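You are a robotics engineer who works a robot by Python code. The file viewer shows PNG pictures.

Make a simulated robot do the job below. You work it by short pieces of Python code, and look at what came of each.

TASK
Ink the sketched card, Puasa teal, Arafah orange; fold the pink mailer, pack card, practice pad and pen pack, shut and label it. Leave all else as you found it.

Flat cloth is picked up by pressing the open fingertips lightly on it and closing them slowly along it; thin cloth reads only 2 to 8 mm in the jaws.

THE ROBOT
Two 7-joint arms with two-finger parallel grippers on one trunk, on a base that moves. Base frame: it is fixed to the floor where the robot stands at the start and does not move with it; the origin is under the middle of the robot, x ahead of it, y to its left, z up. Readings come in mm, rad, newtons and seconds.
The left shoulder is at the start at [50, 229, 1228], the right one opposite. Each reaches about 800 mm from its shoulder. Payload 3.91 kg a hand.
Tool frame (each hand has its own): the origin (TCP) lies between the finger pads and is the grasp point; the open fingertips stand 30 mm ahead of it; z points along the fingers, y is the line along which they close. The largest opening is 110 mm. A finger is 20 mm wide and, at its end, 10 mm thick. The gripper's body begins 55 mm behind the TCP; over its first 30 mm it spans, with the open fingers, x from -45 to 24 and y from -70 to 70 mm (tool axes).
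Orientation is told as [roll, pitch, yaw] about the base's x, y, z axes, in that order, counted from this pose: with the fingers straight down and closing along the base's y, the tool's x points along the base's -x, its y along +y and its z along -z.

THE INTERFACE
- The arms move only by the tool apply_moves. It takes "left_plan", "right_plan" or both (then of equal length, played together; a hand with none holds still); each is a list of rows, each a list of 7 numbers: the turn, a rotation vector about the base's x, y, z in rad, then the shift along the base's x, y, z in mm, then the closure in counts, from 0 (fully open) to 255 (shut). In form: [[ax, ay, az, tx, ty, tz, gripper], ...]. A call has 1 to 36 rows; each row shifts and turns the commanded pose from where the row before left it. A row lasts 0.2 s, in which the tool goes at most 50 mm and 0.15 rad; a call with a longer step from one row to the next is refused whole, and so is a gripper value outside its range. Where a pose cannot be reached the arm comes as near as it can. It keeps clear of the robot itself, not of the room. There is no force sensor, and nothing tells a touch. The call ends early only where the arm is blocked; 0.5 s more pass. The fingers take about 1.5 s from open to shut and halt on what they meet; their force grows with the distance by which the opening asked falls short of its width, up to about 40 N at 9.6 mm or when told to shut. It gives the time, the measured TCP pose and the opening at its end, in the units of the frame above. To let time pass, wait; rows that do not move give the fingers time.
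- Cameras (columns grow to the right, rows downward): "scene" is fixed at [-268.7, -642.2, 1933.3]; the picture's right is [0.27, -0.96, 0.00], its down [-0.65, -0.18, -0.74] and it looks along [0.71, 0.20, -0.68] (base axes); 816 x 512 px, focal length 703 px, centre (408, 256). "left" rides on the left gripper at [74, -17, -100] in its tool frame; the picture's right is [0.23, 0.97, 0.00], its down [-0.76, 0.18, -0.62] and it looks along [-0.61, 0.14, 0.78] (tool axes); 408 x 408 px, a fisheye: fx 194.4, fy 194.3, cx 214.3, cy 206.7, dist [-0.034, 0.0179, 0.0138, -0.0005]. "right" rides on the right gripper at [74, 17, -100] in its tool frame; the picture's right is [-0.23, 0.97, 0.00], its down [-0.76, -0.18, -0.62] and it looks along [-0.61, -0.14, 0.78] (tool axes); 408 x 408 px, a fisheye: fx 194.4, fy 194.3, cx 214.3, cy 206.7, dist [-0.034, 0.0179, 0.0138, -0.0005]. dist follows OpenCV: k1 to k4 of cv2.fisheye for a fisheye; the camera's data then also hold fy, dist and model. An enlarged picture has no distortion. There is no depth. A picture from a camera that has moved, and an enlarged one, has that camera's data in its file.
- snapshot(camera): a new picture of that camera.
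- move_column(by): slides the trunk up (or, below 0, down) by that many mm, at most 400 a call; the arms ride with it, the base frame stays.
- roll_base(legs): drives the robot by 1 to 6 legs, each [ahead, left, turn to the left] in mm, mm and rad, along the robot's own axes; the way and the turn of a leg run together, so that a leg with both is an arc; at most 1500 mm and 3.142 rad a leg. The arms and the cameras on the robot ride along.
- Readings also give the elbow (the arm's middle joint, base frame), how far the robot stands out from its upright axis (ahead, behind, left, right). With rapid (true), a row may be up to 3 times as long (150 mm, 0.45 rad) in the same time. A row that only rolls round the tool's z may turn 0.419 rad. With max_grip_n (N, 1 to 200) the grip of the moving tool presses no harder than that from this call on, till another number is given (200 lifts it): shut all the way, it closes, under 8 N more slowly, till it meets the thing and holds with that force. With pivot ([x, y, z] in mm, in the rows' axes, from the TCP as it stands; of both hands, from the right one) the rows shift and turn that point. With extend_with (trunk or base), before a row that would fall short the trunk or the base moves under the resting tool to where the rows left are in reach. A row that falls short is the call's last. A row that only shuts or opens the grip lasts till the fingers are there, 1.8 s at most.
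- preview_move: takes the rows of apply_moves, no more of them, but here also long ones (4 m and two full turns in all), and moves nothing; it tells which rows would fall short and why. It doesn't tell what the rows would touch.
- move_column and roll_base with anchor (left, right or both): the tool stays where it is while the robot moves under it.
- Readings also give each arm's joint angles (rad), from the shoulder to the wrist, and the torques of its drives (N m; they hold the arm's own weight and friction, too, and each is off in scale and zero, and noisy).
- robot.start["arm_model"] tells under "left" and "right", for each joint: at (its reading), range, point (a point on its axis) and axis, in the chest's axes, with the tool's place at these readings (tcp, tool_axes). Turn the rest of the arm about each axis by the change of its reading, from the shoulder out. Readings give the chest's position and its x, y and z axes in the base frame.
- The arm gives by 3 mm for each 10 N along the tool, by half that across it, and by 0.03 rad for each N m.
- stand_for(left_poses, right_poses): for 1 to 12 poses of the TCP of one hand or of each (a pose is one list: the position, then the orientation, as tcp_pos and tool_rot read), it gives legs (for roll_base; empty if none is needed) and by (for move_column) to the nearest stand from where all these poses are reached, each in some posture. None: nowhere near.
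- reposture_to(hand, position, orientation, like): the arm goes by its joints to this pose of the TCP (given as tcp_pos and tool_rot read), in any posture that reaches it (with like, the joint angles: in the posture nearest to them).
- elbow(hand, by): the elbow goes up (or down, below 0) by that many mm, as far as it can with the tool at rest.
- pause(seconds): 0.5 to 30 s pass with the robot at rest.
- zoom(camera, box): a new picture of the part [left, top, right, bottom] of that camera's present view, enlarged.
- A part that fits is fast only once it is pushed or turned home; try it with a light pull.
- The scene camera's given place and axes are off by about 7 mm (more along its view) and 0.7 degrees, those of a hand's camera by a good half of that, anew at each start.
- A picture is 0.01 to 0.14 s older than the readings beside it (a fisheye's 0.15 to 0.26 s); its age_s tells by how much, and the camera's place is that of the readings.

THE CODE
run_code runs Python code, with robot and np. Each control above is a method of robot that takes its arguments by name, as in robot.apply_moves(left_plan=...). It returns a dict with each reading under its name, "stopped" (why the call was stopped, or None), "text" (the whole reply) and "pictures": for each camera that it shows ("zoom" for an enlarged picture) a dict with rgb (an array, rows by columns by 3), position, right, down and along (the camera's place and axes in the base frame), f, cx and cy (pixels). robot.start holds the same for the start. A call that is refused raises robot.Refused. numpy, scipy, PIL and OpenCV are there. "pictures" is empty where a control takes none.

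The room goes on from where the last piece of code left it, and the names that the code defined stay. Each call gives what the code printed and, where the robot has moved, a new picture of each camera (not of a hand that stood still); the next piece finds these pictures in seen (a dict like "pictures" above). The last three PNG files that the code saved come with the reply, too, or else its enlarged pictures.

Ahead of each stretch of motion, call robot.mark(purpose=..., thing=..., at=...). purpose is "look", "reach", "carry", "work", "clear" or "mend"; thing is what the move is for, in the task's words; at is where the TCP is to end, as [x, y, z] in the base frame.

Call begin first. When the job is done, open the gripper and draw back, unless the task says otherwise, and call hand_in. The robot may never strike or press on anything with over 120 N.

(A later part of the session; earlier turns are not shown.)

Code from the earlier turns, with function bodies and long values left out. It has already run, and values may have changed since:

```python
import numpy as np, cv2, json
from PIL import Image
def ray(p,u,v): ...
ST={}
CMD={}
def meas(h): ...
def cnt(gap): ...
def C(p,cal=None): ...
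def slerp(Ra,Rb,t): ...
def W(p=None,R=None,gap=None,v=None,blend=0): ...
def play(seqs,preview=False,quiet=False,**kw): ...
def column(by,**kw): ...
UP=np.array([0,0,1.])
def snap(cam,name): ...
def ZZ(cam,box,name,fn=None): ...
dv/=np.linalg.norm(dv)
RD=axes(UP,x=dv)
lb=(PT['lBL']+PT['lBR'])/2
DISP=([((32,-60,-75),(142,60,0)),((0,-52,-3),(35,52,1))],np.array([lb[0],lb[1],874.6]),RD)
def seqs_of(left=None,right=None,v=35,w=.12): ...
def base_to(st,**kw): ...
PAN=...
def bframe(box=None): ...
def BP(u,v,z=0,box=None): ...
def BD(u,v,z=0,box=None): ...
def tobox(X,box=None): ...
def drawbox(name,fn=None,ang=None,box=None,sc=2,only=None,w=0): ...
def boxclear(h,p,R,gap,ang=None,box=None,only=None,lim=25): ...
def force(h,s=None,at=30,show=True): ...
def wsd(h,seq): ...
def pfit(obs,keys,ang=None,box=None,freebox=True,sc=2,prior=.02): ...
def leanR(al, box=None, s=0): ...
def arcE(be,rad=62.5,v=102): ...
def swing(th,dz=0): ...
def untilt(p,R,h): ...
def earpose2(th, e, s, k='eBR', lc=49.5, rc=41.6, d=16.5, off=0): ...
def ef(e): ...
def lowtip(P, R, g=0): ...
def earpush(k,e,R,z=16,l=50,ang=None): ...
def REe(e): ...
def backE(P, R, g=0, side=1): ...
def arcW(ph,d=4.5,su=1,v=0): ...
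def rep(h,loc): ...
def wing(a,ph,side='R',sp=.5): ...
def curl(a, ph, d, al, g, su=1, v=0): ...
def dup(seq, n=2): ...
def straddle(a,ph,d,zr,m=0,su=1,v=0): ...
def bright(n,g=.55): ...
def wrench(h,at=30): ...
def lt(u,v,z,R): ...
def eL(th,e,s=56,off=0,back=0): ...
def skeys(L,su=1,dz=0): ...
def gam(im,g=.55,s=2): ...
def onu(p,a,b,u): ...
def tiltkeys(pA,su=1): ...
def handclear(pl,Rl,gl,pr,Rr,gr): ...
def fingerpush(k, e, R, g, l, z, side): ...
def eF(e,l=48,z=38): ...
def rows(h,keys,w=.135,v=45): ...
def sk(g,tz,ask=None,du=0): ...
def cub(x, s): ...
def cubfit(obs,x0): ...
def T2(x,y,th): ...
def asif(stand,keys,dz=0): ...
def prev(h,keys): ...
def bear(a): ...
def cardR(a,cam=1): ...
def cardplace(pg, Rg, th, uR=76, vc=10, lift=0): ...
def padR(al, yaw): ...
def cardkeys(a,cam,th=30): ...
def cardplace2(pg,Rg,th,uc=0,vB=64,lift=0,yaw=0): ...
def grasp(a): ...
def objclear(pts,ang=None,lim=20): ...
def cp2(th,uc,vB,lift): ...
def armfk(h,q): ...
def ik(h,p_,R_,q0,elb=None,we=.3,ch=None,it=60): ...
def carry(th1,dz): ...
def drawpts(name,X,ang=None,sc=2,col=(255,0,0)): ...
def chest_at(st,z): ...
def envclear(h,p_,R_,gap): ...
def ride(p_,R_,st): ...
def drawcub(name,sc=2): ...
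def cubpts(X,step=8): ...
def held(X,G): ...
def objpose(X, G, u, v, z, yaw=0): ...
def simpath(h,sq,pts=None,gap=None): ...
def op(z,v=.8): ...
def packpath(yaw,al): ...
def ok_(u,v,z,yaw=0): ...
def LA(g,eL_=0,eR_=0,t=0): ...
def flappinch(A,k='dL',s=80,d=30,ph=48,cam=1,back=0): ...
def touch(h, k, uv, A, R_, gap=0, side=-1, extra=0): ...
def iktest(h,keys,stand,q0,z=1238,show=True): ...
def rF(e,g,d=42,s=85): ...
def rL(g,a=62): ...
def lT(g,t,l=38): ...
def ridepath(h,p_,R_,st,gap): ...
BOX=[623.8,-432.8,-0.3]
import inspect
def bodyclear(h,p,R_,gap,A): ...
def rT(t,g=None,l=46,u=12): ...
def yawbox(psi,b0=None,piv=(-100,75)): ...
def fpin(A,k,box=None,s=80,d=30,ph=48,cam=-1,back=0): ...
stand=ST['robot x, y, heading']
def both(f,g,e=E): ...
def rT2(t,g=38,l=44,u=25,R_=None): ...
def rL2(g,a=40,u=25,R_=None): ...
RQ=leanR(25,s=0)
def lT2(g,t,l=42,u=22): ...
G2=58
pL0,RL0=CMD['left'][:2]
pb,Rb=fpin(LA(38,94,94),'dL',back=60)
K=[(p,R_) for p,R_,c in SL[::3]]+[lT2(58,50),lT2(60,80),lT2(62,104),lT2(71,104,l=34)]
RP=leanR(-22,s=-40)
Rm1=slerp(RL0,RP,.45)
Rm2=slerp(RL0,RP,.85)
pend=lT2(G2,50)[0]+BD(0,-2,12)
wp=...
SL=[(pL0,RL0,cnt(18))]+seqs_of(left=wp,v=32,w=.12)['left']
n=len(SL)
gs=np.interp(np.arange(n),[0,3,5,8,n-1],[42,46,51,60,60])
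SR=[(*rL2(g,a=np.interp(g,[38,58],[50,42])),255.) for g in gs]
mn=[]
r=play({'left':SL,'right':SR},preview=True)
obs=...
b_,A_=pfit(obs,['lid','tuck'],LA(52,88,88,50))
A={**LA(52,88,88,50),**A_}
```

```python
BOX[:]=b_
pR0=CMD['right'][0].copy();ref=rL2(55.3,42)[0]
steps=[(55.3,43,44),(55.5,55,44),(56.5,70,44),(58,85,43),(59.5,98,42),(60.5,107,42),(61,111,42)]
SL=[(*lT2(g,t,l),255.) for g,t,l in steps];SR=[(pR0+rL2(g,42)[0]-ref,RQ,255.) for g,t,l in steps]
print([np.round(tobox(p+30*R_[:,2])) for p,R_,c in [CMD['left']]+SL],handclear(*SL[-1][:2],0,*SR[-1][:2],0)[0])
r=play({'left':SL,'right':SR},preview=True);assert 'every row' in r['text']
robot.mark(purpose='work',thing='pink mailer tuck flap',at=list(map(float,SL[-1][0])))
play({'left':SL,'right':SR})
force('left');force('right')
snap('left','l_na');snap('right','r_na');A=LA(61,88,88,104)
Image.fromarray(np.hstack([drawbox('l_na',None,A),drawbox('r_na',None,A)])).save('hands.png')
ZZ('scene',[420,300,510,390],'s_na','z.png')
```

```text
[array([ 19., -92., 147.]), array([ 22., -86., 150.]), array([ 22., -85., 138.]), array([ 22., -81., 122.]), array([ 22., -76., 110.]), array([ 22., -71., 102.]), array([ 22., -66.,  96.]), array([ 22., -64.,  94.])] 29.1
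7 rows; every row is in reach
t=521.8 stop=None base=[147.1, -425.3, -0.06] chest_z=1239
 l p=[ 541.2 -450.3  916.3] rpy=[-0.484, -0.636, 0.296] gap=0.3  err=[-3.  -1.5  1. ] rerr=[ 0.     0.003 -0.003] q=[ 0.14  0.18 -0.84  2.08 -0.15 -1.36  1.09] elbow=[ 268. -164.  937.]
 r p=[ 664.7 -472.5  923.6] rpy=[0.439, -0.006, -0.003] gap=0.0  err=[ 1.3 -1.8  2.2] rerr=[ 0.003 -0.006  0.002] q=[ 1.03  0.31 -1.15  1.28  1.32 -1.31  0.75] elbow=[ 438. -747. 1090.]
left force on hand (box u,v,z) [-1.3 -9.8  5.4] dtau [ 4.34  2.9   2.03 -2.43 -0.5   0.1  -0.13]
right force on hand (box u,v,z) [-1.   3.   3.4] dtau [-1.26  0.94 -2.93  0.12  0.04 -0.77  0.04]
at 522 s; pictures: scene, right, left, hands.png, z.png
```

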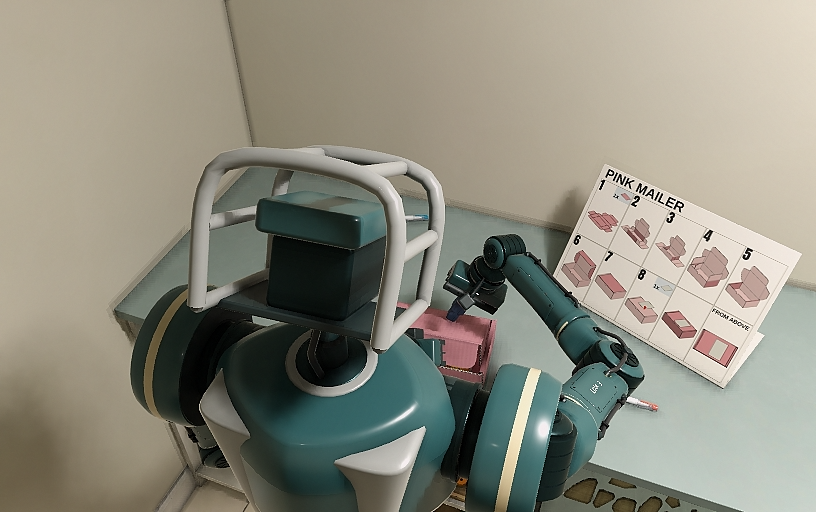

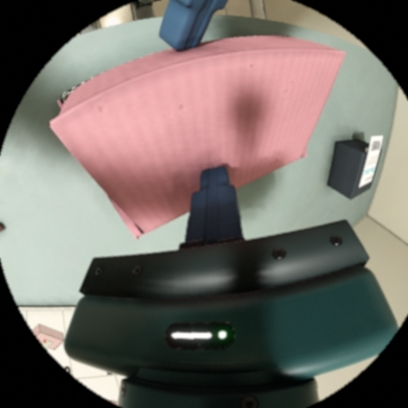

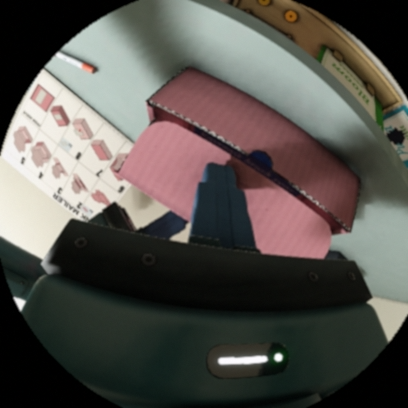

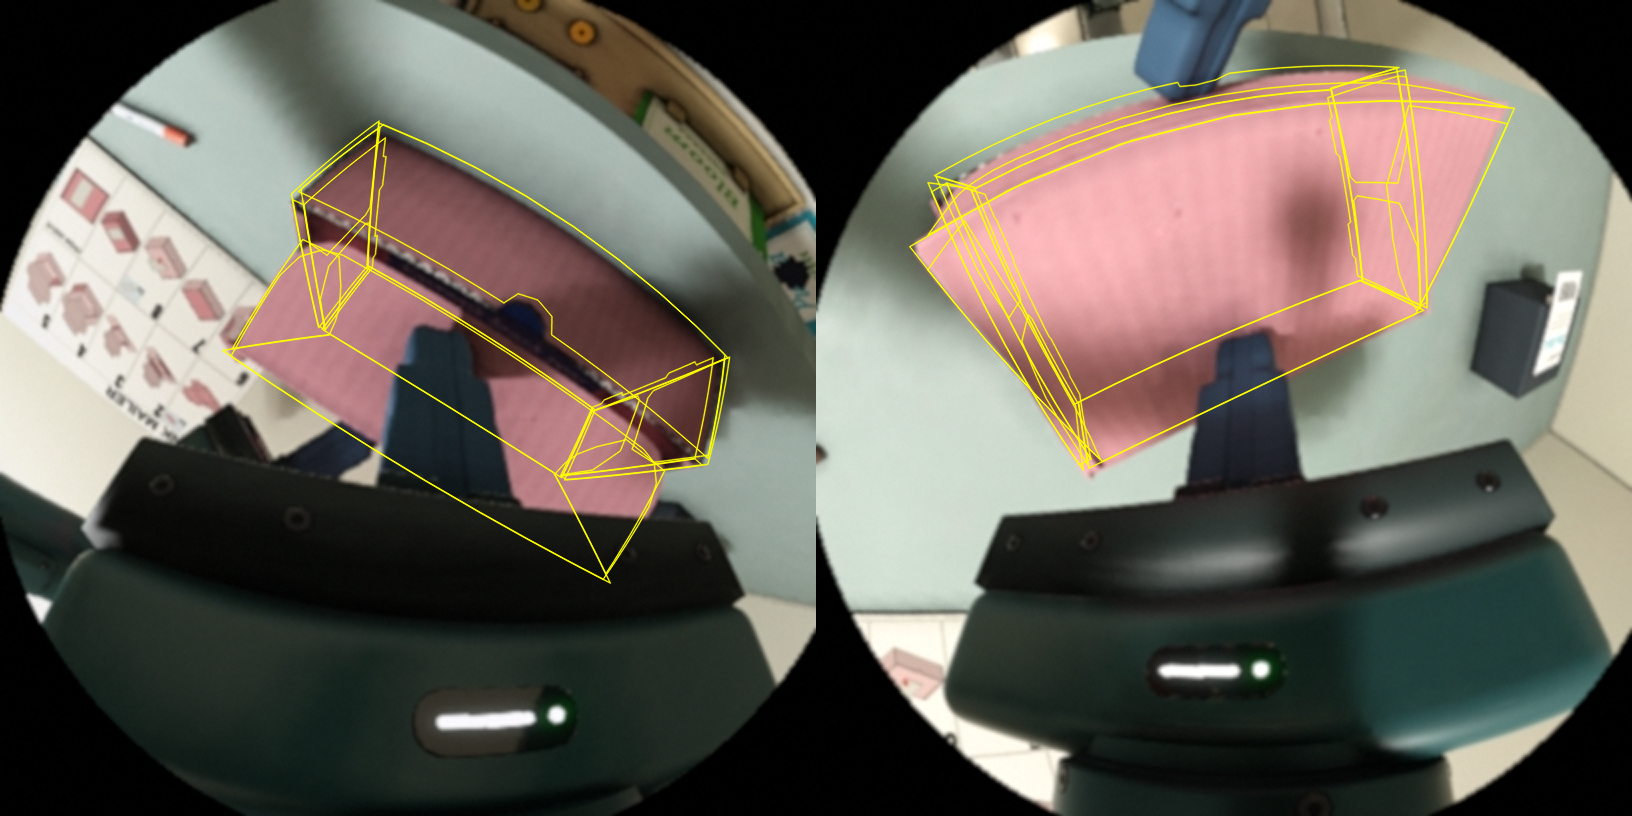

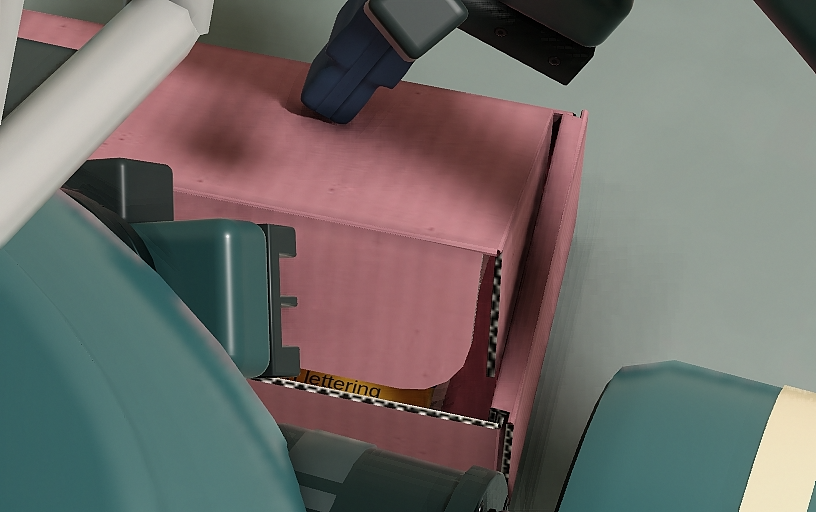

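```python
ZZ('scene',[455,355,495,385],'s_nb');ZZ('left',[165,105,235,175],'l_nb');ZZ('right',[50,60,130,140],'r_nb')
def up(n,s=2,g=.7): return cv2.resize((255*(C(n)['rgb']/255.)**g).astype(np.uint8),None,fx=s,fy=s,interpolation=cv2.INTER_CUBIC)
Image.fromarray(np.hstack([up('l_nb'),up('r_nb')])).save('z4.png');Image.fromarray(up('s_nb',2)).save('z5.png')
for n in('s_nb','l_nb','r_nb'): print(np.round(tobox(C(n)['position'])))
```

```text
[ 212. -905. 1147.]
[  19. -197.  150.]
[ 64. -39. 221.]
at 522 s; pictures: z4.png, z5.png
```

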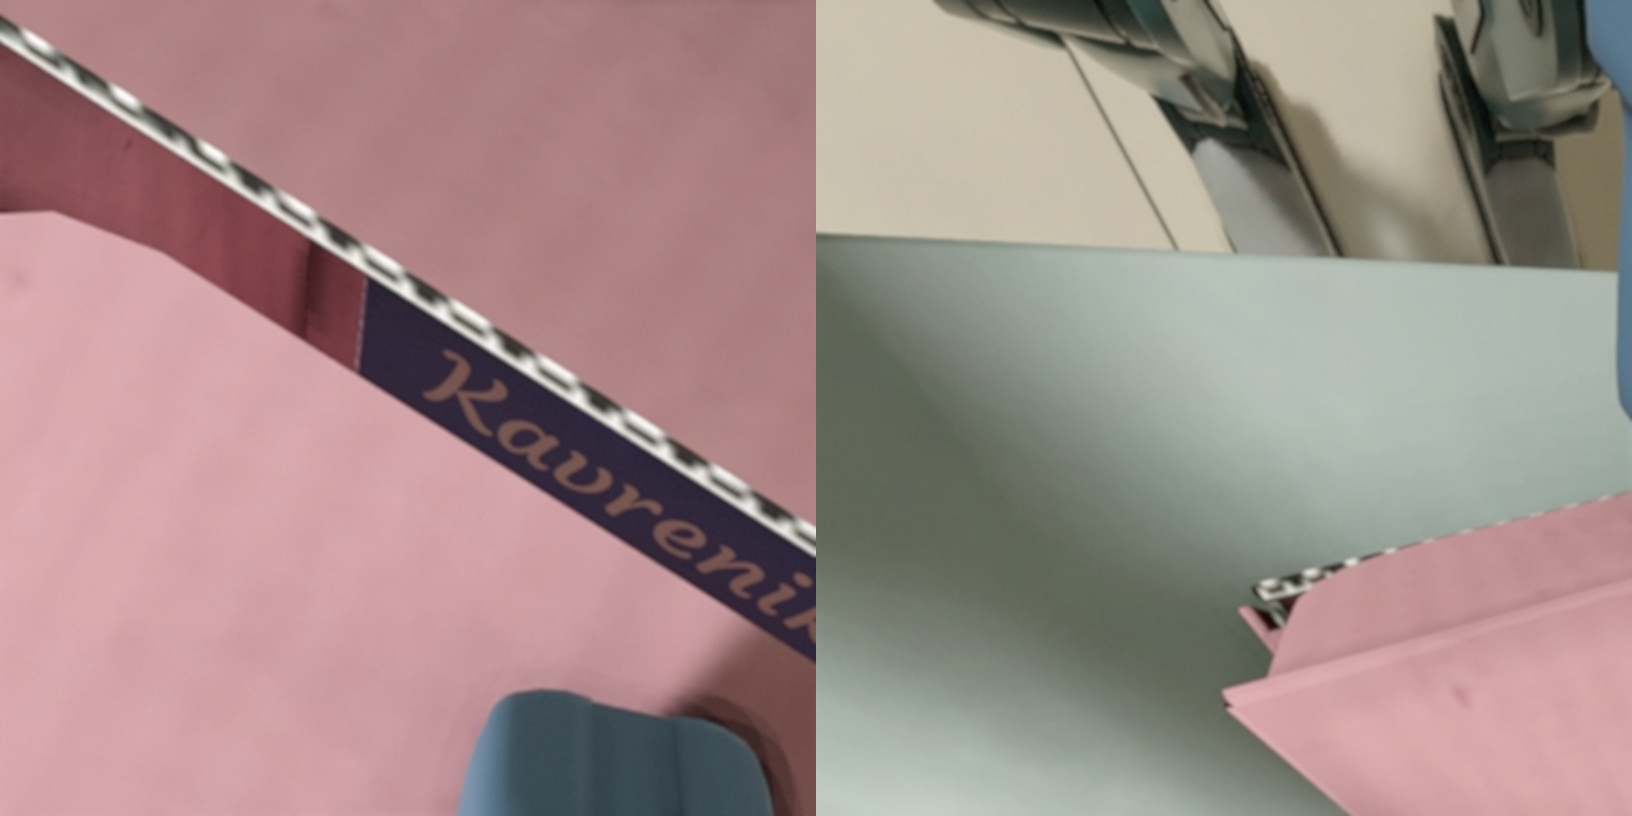

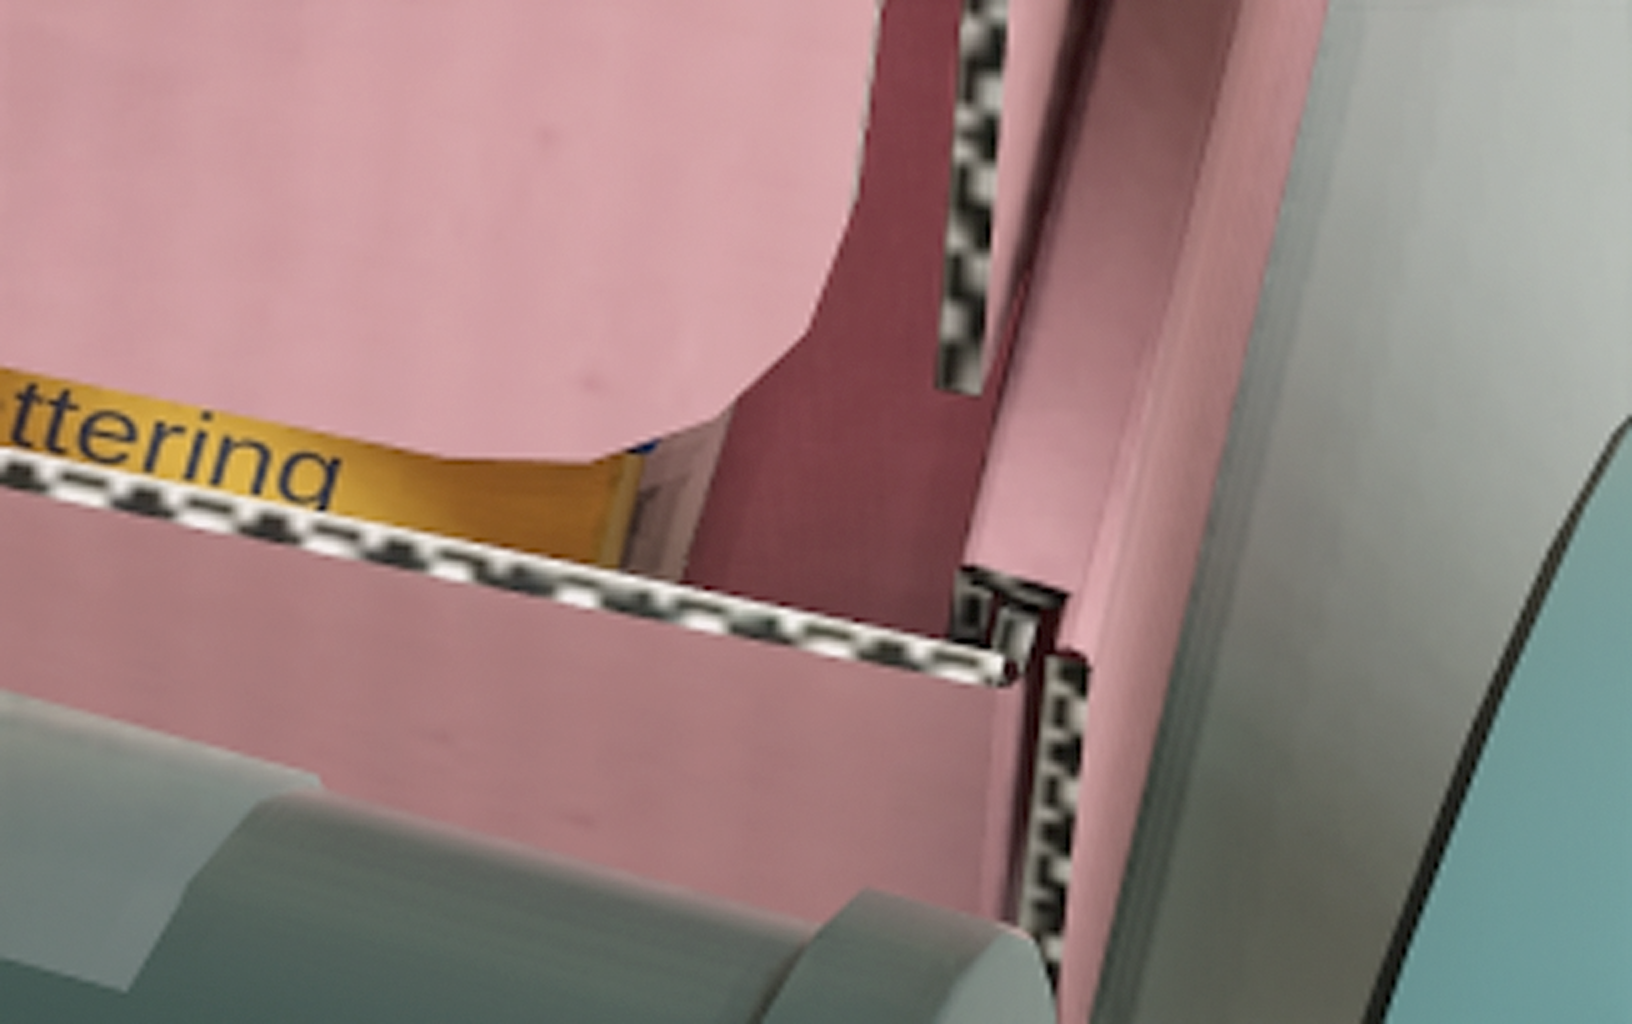

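```python
def vzline(n,px):
    c=C(n);d=ray(c,px[0]/2,px[1]/2);d=d[1] if isinstance(d,tuple) else d
    o=tobox(c['position']);db=bframe()[1].T@np.array(d);return o,db
def gapv(n,pw,pt,wv=-68.5):
    o,d1=vzline(n,pw);_,d2=vzline(n,pt)
    P=o+d1*(65.7-o[2])/d1[2]
    nn=np.array([d2[2],-d2[1]]);nn/=np.linalg.norm(nn)
    return nn,float(nn@(o[1:]-P[1:])),P
Ls=[gapv('s_nb',(300,512),(300,428)),gapv('l_nb',(420,316),(400,398)),gapv('r_nb',(484,588),(560,553))]
for l_ in Ls: print(l_)
print(np.linalg.lstsq(np.array([l_[0] for l_ in Ls]),np.array([l_[1] for l_ in Ls]),rcond=None)[:2])
```

```text
(array([-0.7876, -0.6162]), -4.89976518100517, array([ 64.5867, -64.9326,  65.7   ]))
(array([-0.5038, -0.8638]), -6.017027733982052, array([ 56.0014, -64.8117,  65.7   ]))
(array([-0.9811,  0.1936]), 2.323285654660939, array([101.4195, -67.1512,  65.7   ]))
(array([-0.6037,  7.8287]), array([0.5447]))
at 522 s; pictures: none, as the robot has not moved
```

```python
pL1=CMD['left'][0].copy();pR1=CMD['right'][0].copy();ref=rL2(63,42)[0]
st=[(63,3.0,0,1.0),(64.5,4.5,-3,1.8),(67,4.0,-8.5,2.2),(69.5,2.5,-14,2.5)]
SL=[(pL1+BD(0,dv_,dz_),RP,255.) for g,dv_,dz_,ex in st];SR=[(pR1+rL2(g,42)[0]-ref-UP*ex,RQ,255.) for g,dv_,dz_,ex in st]
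print(boxclear('left',SL[-1][0]+BD(0,-6,1),RP,0,LA(69.5,88,88,104),only=['front']),handclear(*SL[-1][:2],0,*SR[-1][:2],0)[0])
r=play({'left':SL,'right':SR},preview=True);assert 'every row' in r['text']
robot.mark(purpose='work',thing='pink mailer tuck flap',at=list(map(float,SL[-1][0])))
play({'left':SL,'right':SR})
force('left');force('right')
ZZ('scene',[450,345,500,385],'s_nc');ZZ('left',[165,115,235,185],'l_nc');ZZ('right',[45,55,125,135],'r_nc')
Image.fromarray(np.hstack([up('l_nc'),up('r_nc')])).save('z4.png');Image.fromarray(up('s_nc',1)).save('z5.png')
```

```text
{'front': 5.8} 24.0
4 rows; every row is in reach
t=523.0 stop=None base=[147.1, -425.3, -0.06] chest_z=1239
 l p=[ 545.2 -449.   901.9] rpy=[-0.483, -0.633, 0.296] gap=0.3  err=[-1.5 -0.2  0.6] rerr=[ 0.     0.006 -0.002] q=[ 0.13  0.18 -0.84  2.04 -0.16 -1.31  1.09] elbow=[ 262. -161.  934.]
 r p=[ 662.4 -471.6  917.5] rpy=[0.437, -0.009, -0.007] gap=0.0  err=[ 2.4 -0.9  3.3] rerr=[ 0.001 -0.009 -0.002] q=[ 1.01  0.32 -1.15  1.29  1.31 -1.3   0.75] elbow=[ 436. -753. 1085.]
left force on hand (box u,v,z) [-1.5 -9.3  4.1] dtau [ 3.86  2.21  1.91 -1.73 -0.58  0.34 -0.07]
right force on hand (box u,v,z) [-0.1  4.5  5.7] dtau [-2.38  0.14 -4.19 -0.11  0.26 -1.06  0.04]
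at 523 s; pictures: scene, right, left, z4.png, z5.png
```

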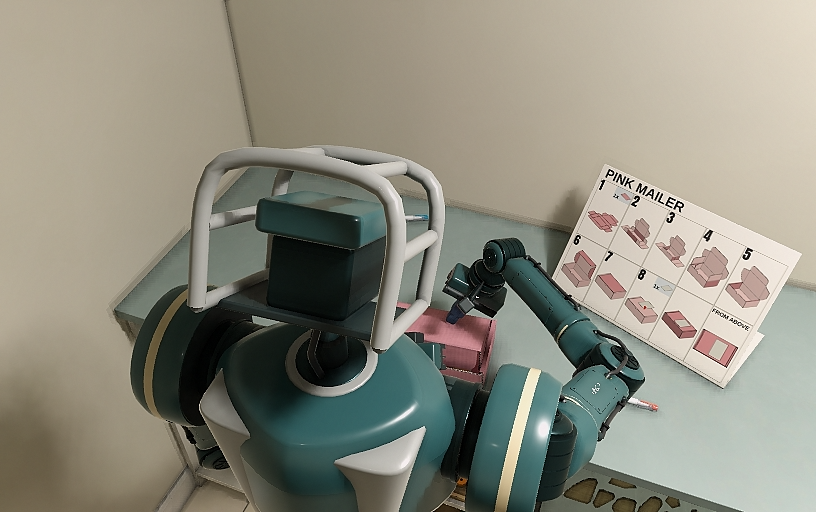

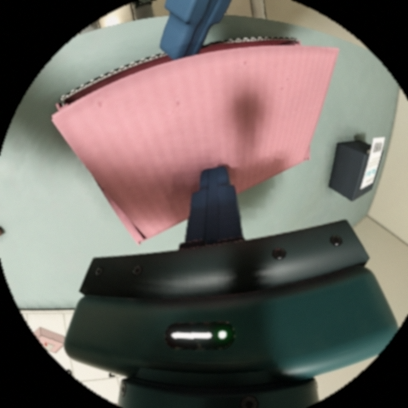

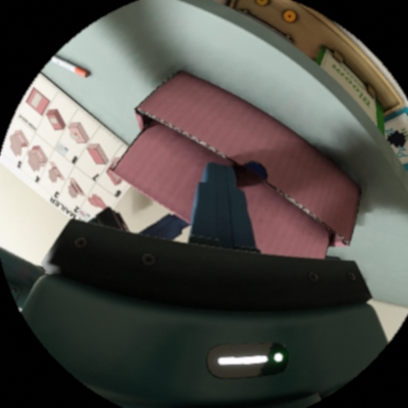

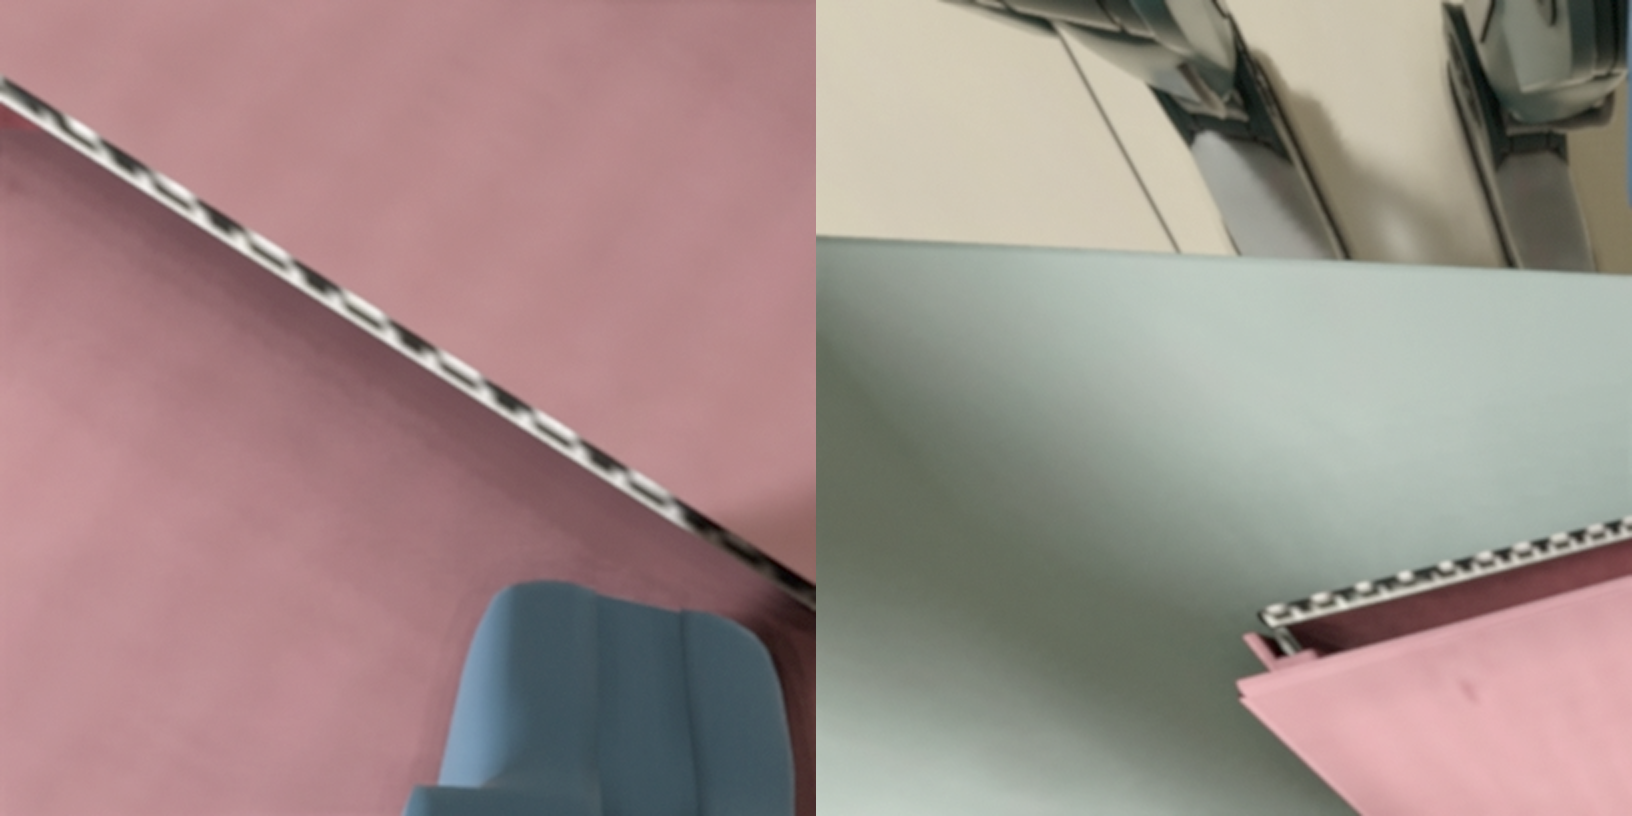

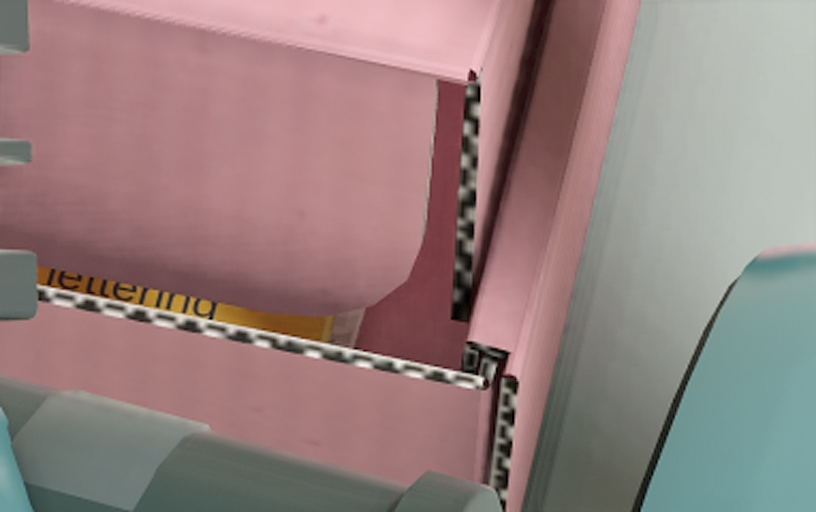

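```python
pL1=CMD['left'][0].copy();pR1=CMD['right'][0].copy()
pe=rL2(90,42)[0];d0=pR1-rL2(70,42)[0];print(np.round(bframe()[1].T@d0,1))
dfin=d0.copy();dfin[2]=-5.0
SR=[(rL2(g,42)[0]+d0+(dfin-d0)*f,RQ,255.) for g,f in((71,0),(73.5,.1),(78,.3),(83,.6),(87.5,.85),(90,1))]
SL=[(pL1+BD(*d),RP,255.) for d in((0,-6,-1),(0,-15,0),(-3,-26,6),(-12,-33,18),(-24,-36,30),(-30,-36,36))]
print([np.round(tobox(p)) for p,_,_ in SR],[handclear(*a[:2],0,*b[:2],0)[0] for a,b in zip(SL,SR)],wsd('left',SL))
r=play({'left':SL,'right':SR},preview=True);assert 'every row' in r['text']
robot.mark(purpose='work',thing='pink mailer lid',at=list(map(float,SR[-1][0])))
play({'left':SL,'right':SR})
force('left');force('right')
snap('left','l_nd');snap('right','r_nd');A=LA(90,88,88,90)
Image.fromarray(np.hstack([drawbox('l_nd',None,A,only=['lid','front','sR','sL']),drawbox('r_nd',None,A,only=['lid','front','sR','sL'])])).save('hands.png')
ZZ('scene',[420,305,510,390],'s_nd','z.png')
```

```text
[-2.3 -4.7 -3.3]
[array([ 35.,  32., 113.]), array([ 35.,  31., 111.]), array([ 35.,  30., 107.]), array([ 35.,  28., 102.]), array([35., 27., 98.]), array([35., 27., 96.])] [29.5, 36.9, 46.3, 55.2, 61.6, 64.5] [351, 345, 334, 317, 302, 295]
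6 rows; every row is in reach
t=525.4 stop=None base=[147.1, -425.3, -0.06] chest_z=1239
 l p=[ 510.7 -419.8  939.4] rpy=[-0.484, -0.637, 0.298] gap=0.3  err=[ 0.  -1.   2.1] rerr=[ 0.001  0.002 -0.001] q=[ 0.07  0.25 -0.83  2.27 -0.16 -1.44  1.08] elbow=[ 249. -137.  935.]
 r p=[ 655.5 -471.8  900.3] rpy=[0.438, -0.007, -0.005] gap=0.0  err=[ 1.4 -1.1  4.5] rerr=[ 0.002 -0.007  0.   ] q=[ 0.98  0.32 -1.16  1.29  1.3  -1.27  0.74] elbow=[ 432. -753. 1075.]
left force on hand (box u,v,z) [-0.7 -3.5  2.5] dtau [ 2.94  1.83  0.74 -1.06  0.12 -0.06 -0.1 ]
right force on hand (box u,v,z) [-1.1  3.7  4.8] dtau [-1.76  0.64 -3.78 -0.33 -0.02 -1.06  0.  ]
at 525 s; pictures: scene, right, left, hands.png, z.png
```

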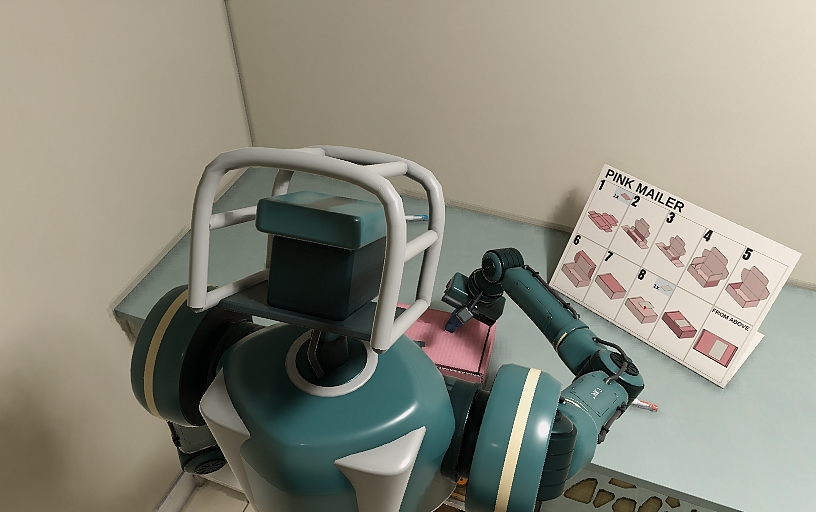

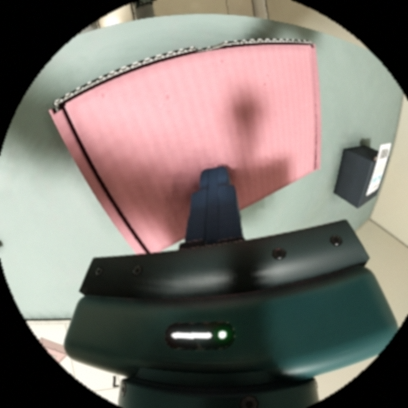

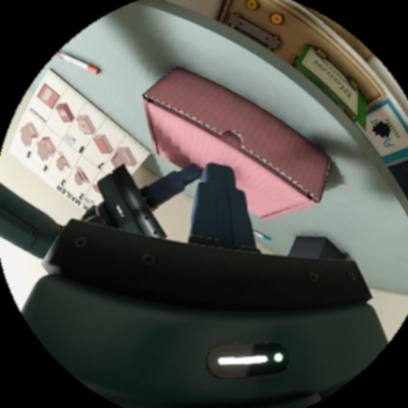

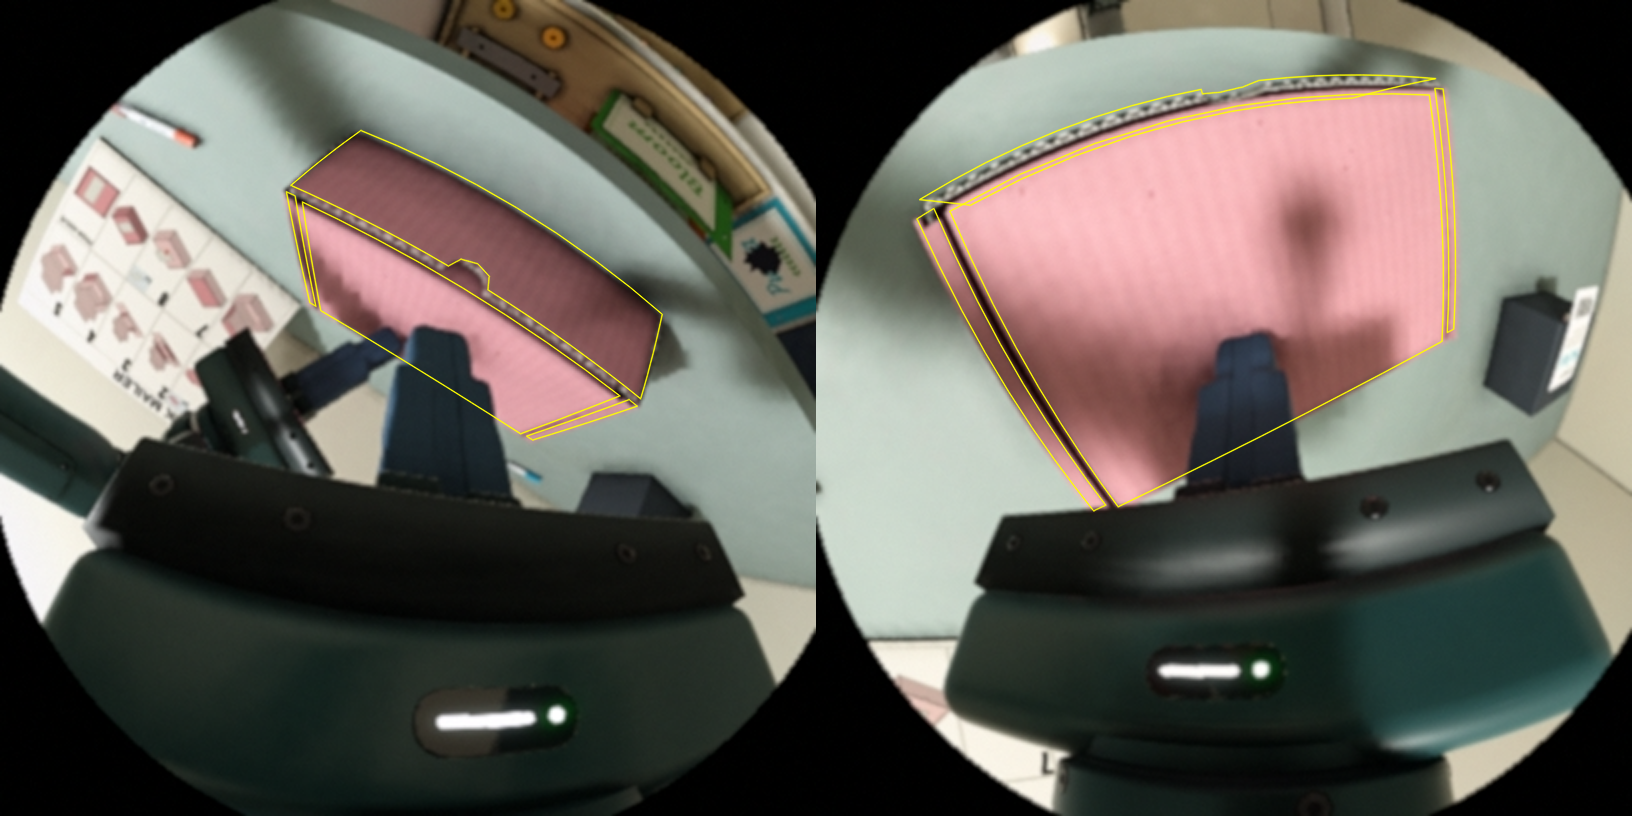

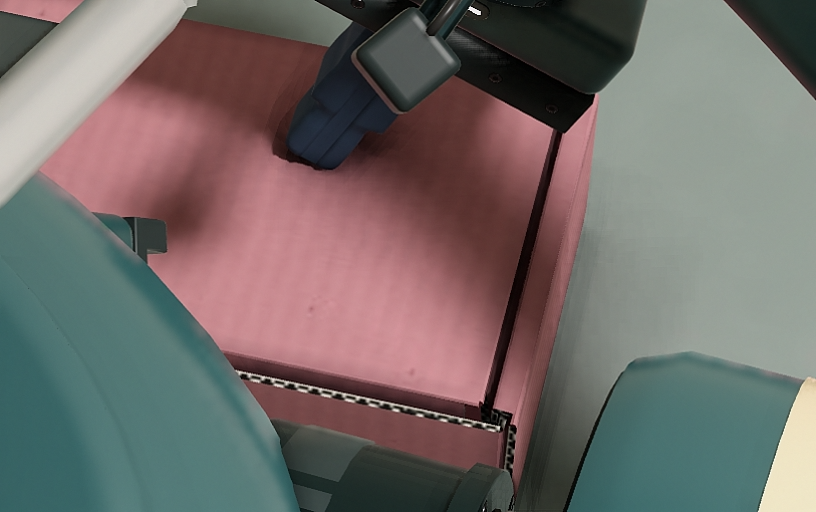

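```python
ZZ('scene',[620,275,760,380],'s_sh2');Image.fromarray(up('s_sh2',2,1)).save('z1.png')
a=C('l_lab1')['rgb'];b=C('s_lab2')['rgb'];print(a.shape,b.shape)
ZZ('right',[320,130,400,220],'r_disp')
Image.fromarray(np.hstack([cv2.resize(a,(700,700),interpolation=cv2.INTER_CUBIC),cv2.resize(C('r_disp')['rgb'],(700,700),interpolation=cv2.INTER_CUBIC)])).save('z2.png');Image.fromarray(b).save('z3.png')
print(DISP,lb,RD,dv);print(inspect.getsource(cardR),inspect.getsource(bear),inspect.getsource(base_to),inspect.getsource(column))
```

```text
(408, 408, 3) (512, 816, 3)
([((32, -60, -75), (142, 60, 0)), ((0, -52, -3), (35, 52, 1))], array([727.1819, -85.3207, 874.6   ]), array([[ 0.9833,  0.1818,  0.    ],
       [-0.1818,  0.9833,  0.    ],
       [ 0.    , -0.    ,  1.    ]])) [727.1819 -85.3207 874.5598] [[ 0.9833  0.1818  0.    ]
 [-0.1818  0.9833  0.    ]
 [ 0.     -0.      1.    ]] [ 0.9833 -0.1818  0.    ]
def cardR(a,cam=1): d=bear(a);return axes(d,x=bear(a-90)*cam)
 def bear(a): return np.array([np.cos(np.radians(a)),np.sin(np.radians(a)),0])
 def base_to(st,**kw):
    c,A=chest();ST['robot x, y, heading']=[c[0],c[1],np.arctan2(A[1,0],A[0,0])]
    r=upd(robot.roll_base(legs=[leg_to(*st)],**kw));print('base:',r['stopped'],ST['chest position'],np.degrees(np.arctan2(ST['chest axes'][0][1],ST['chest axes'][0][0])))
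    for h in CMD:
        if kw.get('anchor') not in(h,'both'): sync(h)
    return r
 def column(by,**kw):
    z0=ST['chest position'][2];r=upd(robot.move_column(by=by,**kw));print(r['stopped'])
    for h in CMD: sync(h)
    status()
at 525 s; pictures: z1.png, z2.png, z3.png
```

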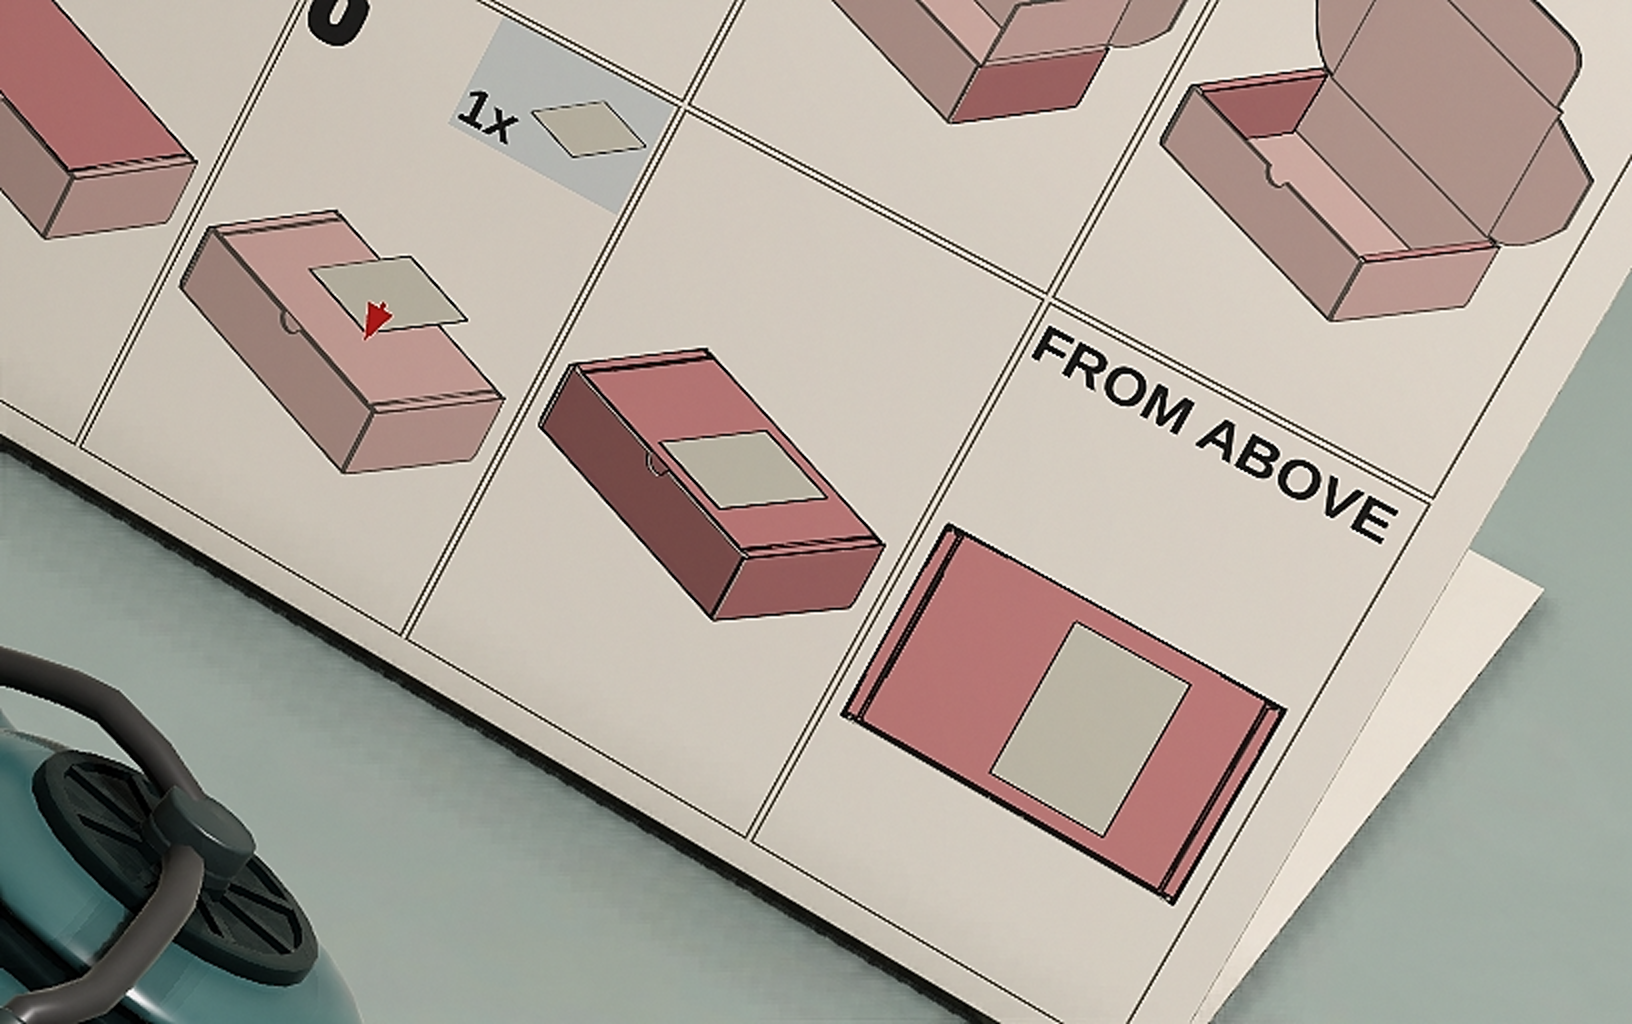

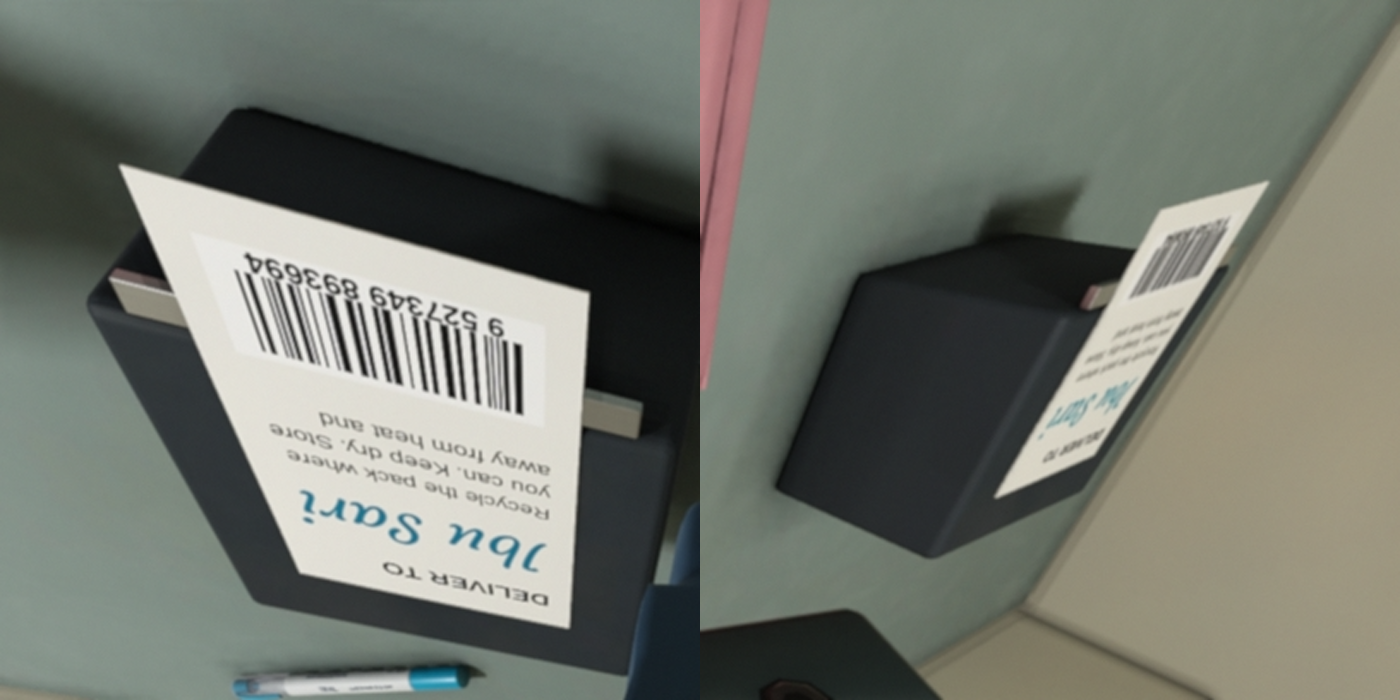

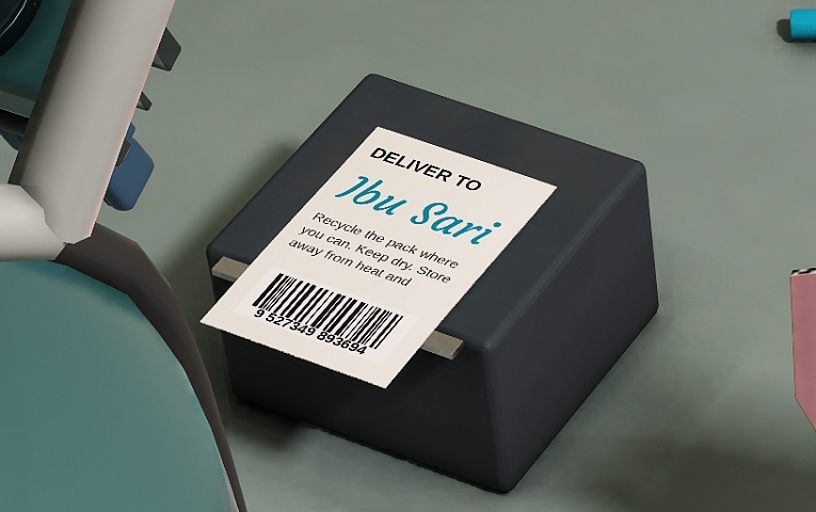

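```python
Hh=cv2.getPerspectiveTransform(np.float32([(948,524),(1286,710),(1173,904),(841,714)]),np.float32([(-112.3,75),(112.3,75),(112.3,-73),(-112.3,-73)]))
Lq=cv2.perspectiveTransform(np.float32([[(1076,622),(1190,685),(1103,836),(989,772)]]),Hh)[0];print(np.round(Lq,1),Lq.mean(0))
pR1=CMD['right'][0].copy();ph=BP(34,52,150)
sq=[(pR1+BD(0,1,-3),RQ,255.),(pR1+BD(0,2,-4.5),RQ,255.),(pR1+BD(0,2,0),RQ,255.),(pR1+BD(0,2,12),RQ,255.),(pR1+BD(0,10,34),RQ,255.),(ph+BD(0,-4,-5),RQ,255.),(ph,RQ,255.)]
r=play({'right':sq},preview=True);assert 'every row' in r['text']
robot.mark(purpose='work',thing='pink mailer lid',at=list(map(float,sq[1][0])))
play({'right':sq[:2]},quiet=True);force('right');print(np.round(meas('right')[0]-CMD['right'][0],1))
ZZ('scene',[450,345,500,385],'s_ne')
robot.mark(purpose='clear',thing='pink mailer lid',at=list(map(float,ph)))
play({'right':sq[2:]})
ZZ('scene',[450,345,500,385],'s_nf');snap('left','l_nf');snap('right','r_nf')
Image.fromarray(np.hstack([up('s_ne',1,1),up('s_nf',1,1)])).save('z4.png')
```

```text
[[-17.7  58.9]
 [ 57.8  58.9]
 [ 57.9 -56.8]
 [-18.4 -57.3]] [19.9244  0.9336]
7 rows; every row is in reach
right force on hand (box u,v,z) [-0.9 -0.8  6.8] dtau [-1.54  1.65 -3.06 -1.31 -0.75 -0.38 -0.08]
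[-1.8 -1.6  5.4]
t=527.5 stop=None base=[147.1, -425.3, -0.06] chest_z=1238
 l p=[ 511.2 -419.4  939.6] rpy=[-0.484, -0.637, 0.299] gap=0.3  err=[ 0.5 -0.6  2.3] rerr=[0.001 0.002 0.   ] q=[ 0.07  0.26 -0.83  2.27 -0.16 -1.44  1.08] elbow=[ 247. -137.  932.]
 r p=[ 680.8 -470.   951.2] rpy=[0.437, -0.002, -0.003] gap=0.0  err=[ 1.6 -0.7  1.2] rerr=[ 0.001 -0.002  0.002] q=[ 1.08  0.28 -1.12  1.23  1.34 -1.37  0.74] elbow=[ 447. -742. 1104.]
at 527 s; pictures: scene, right, z4.png
```

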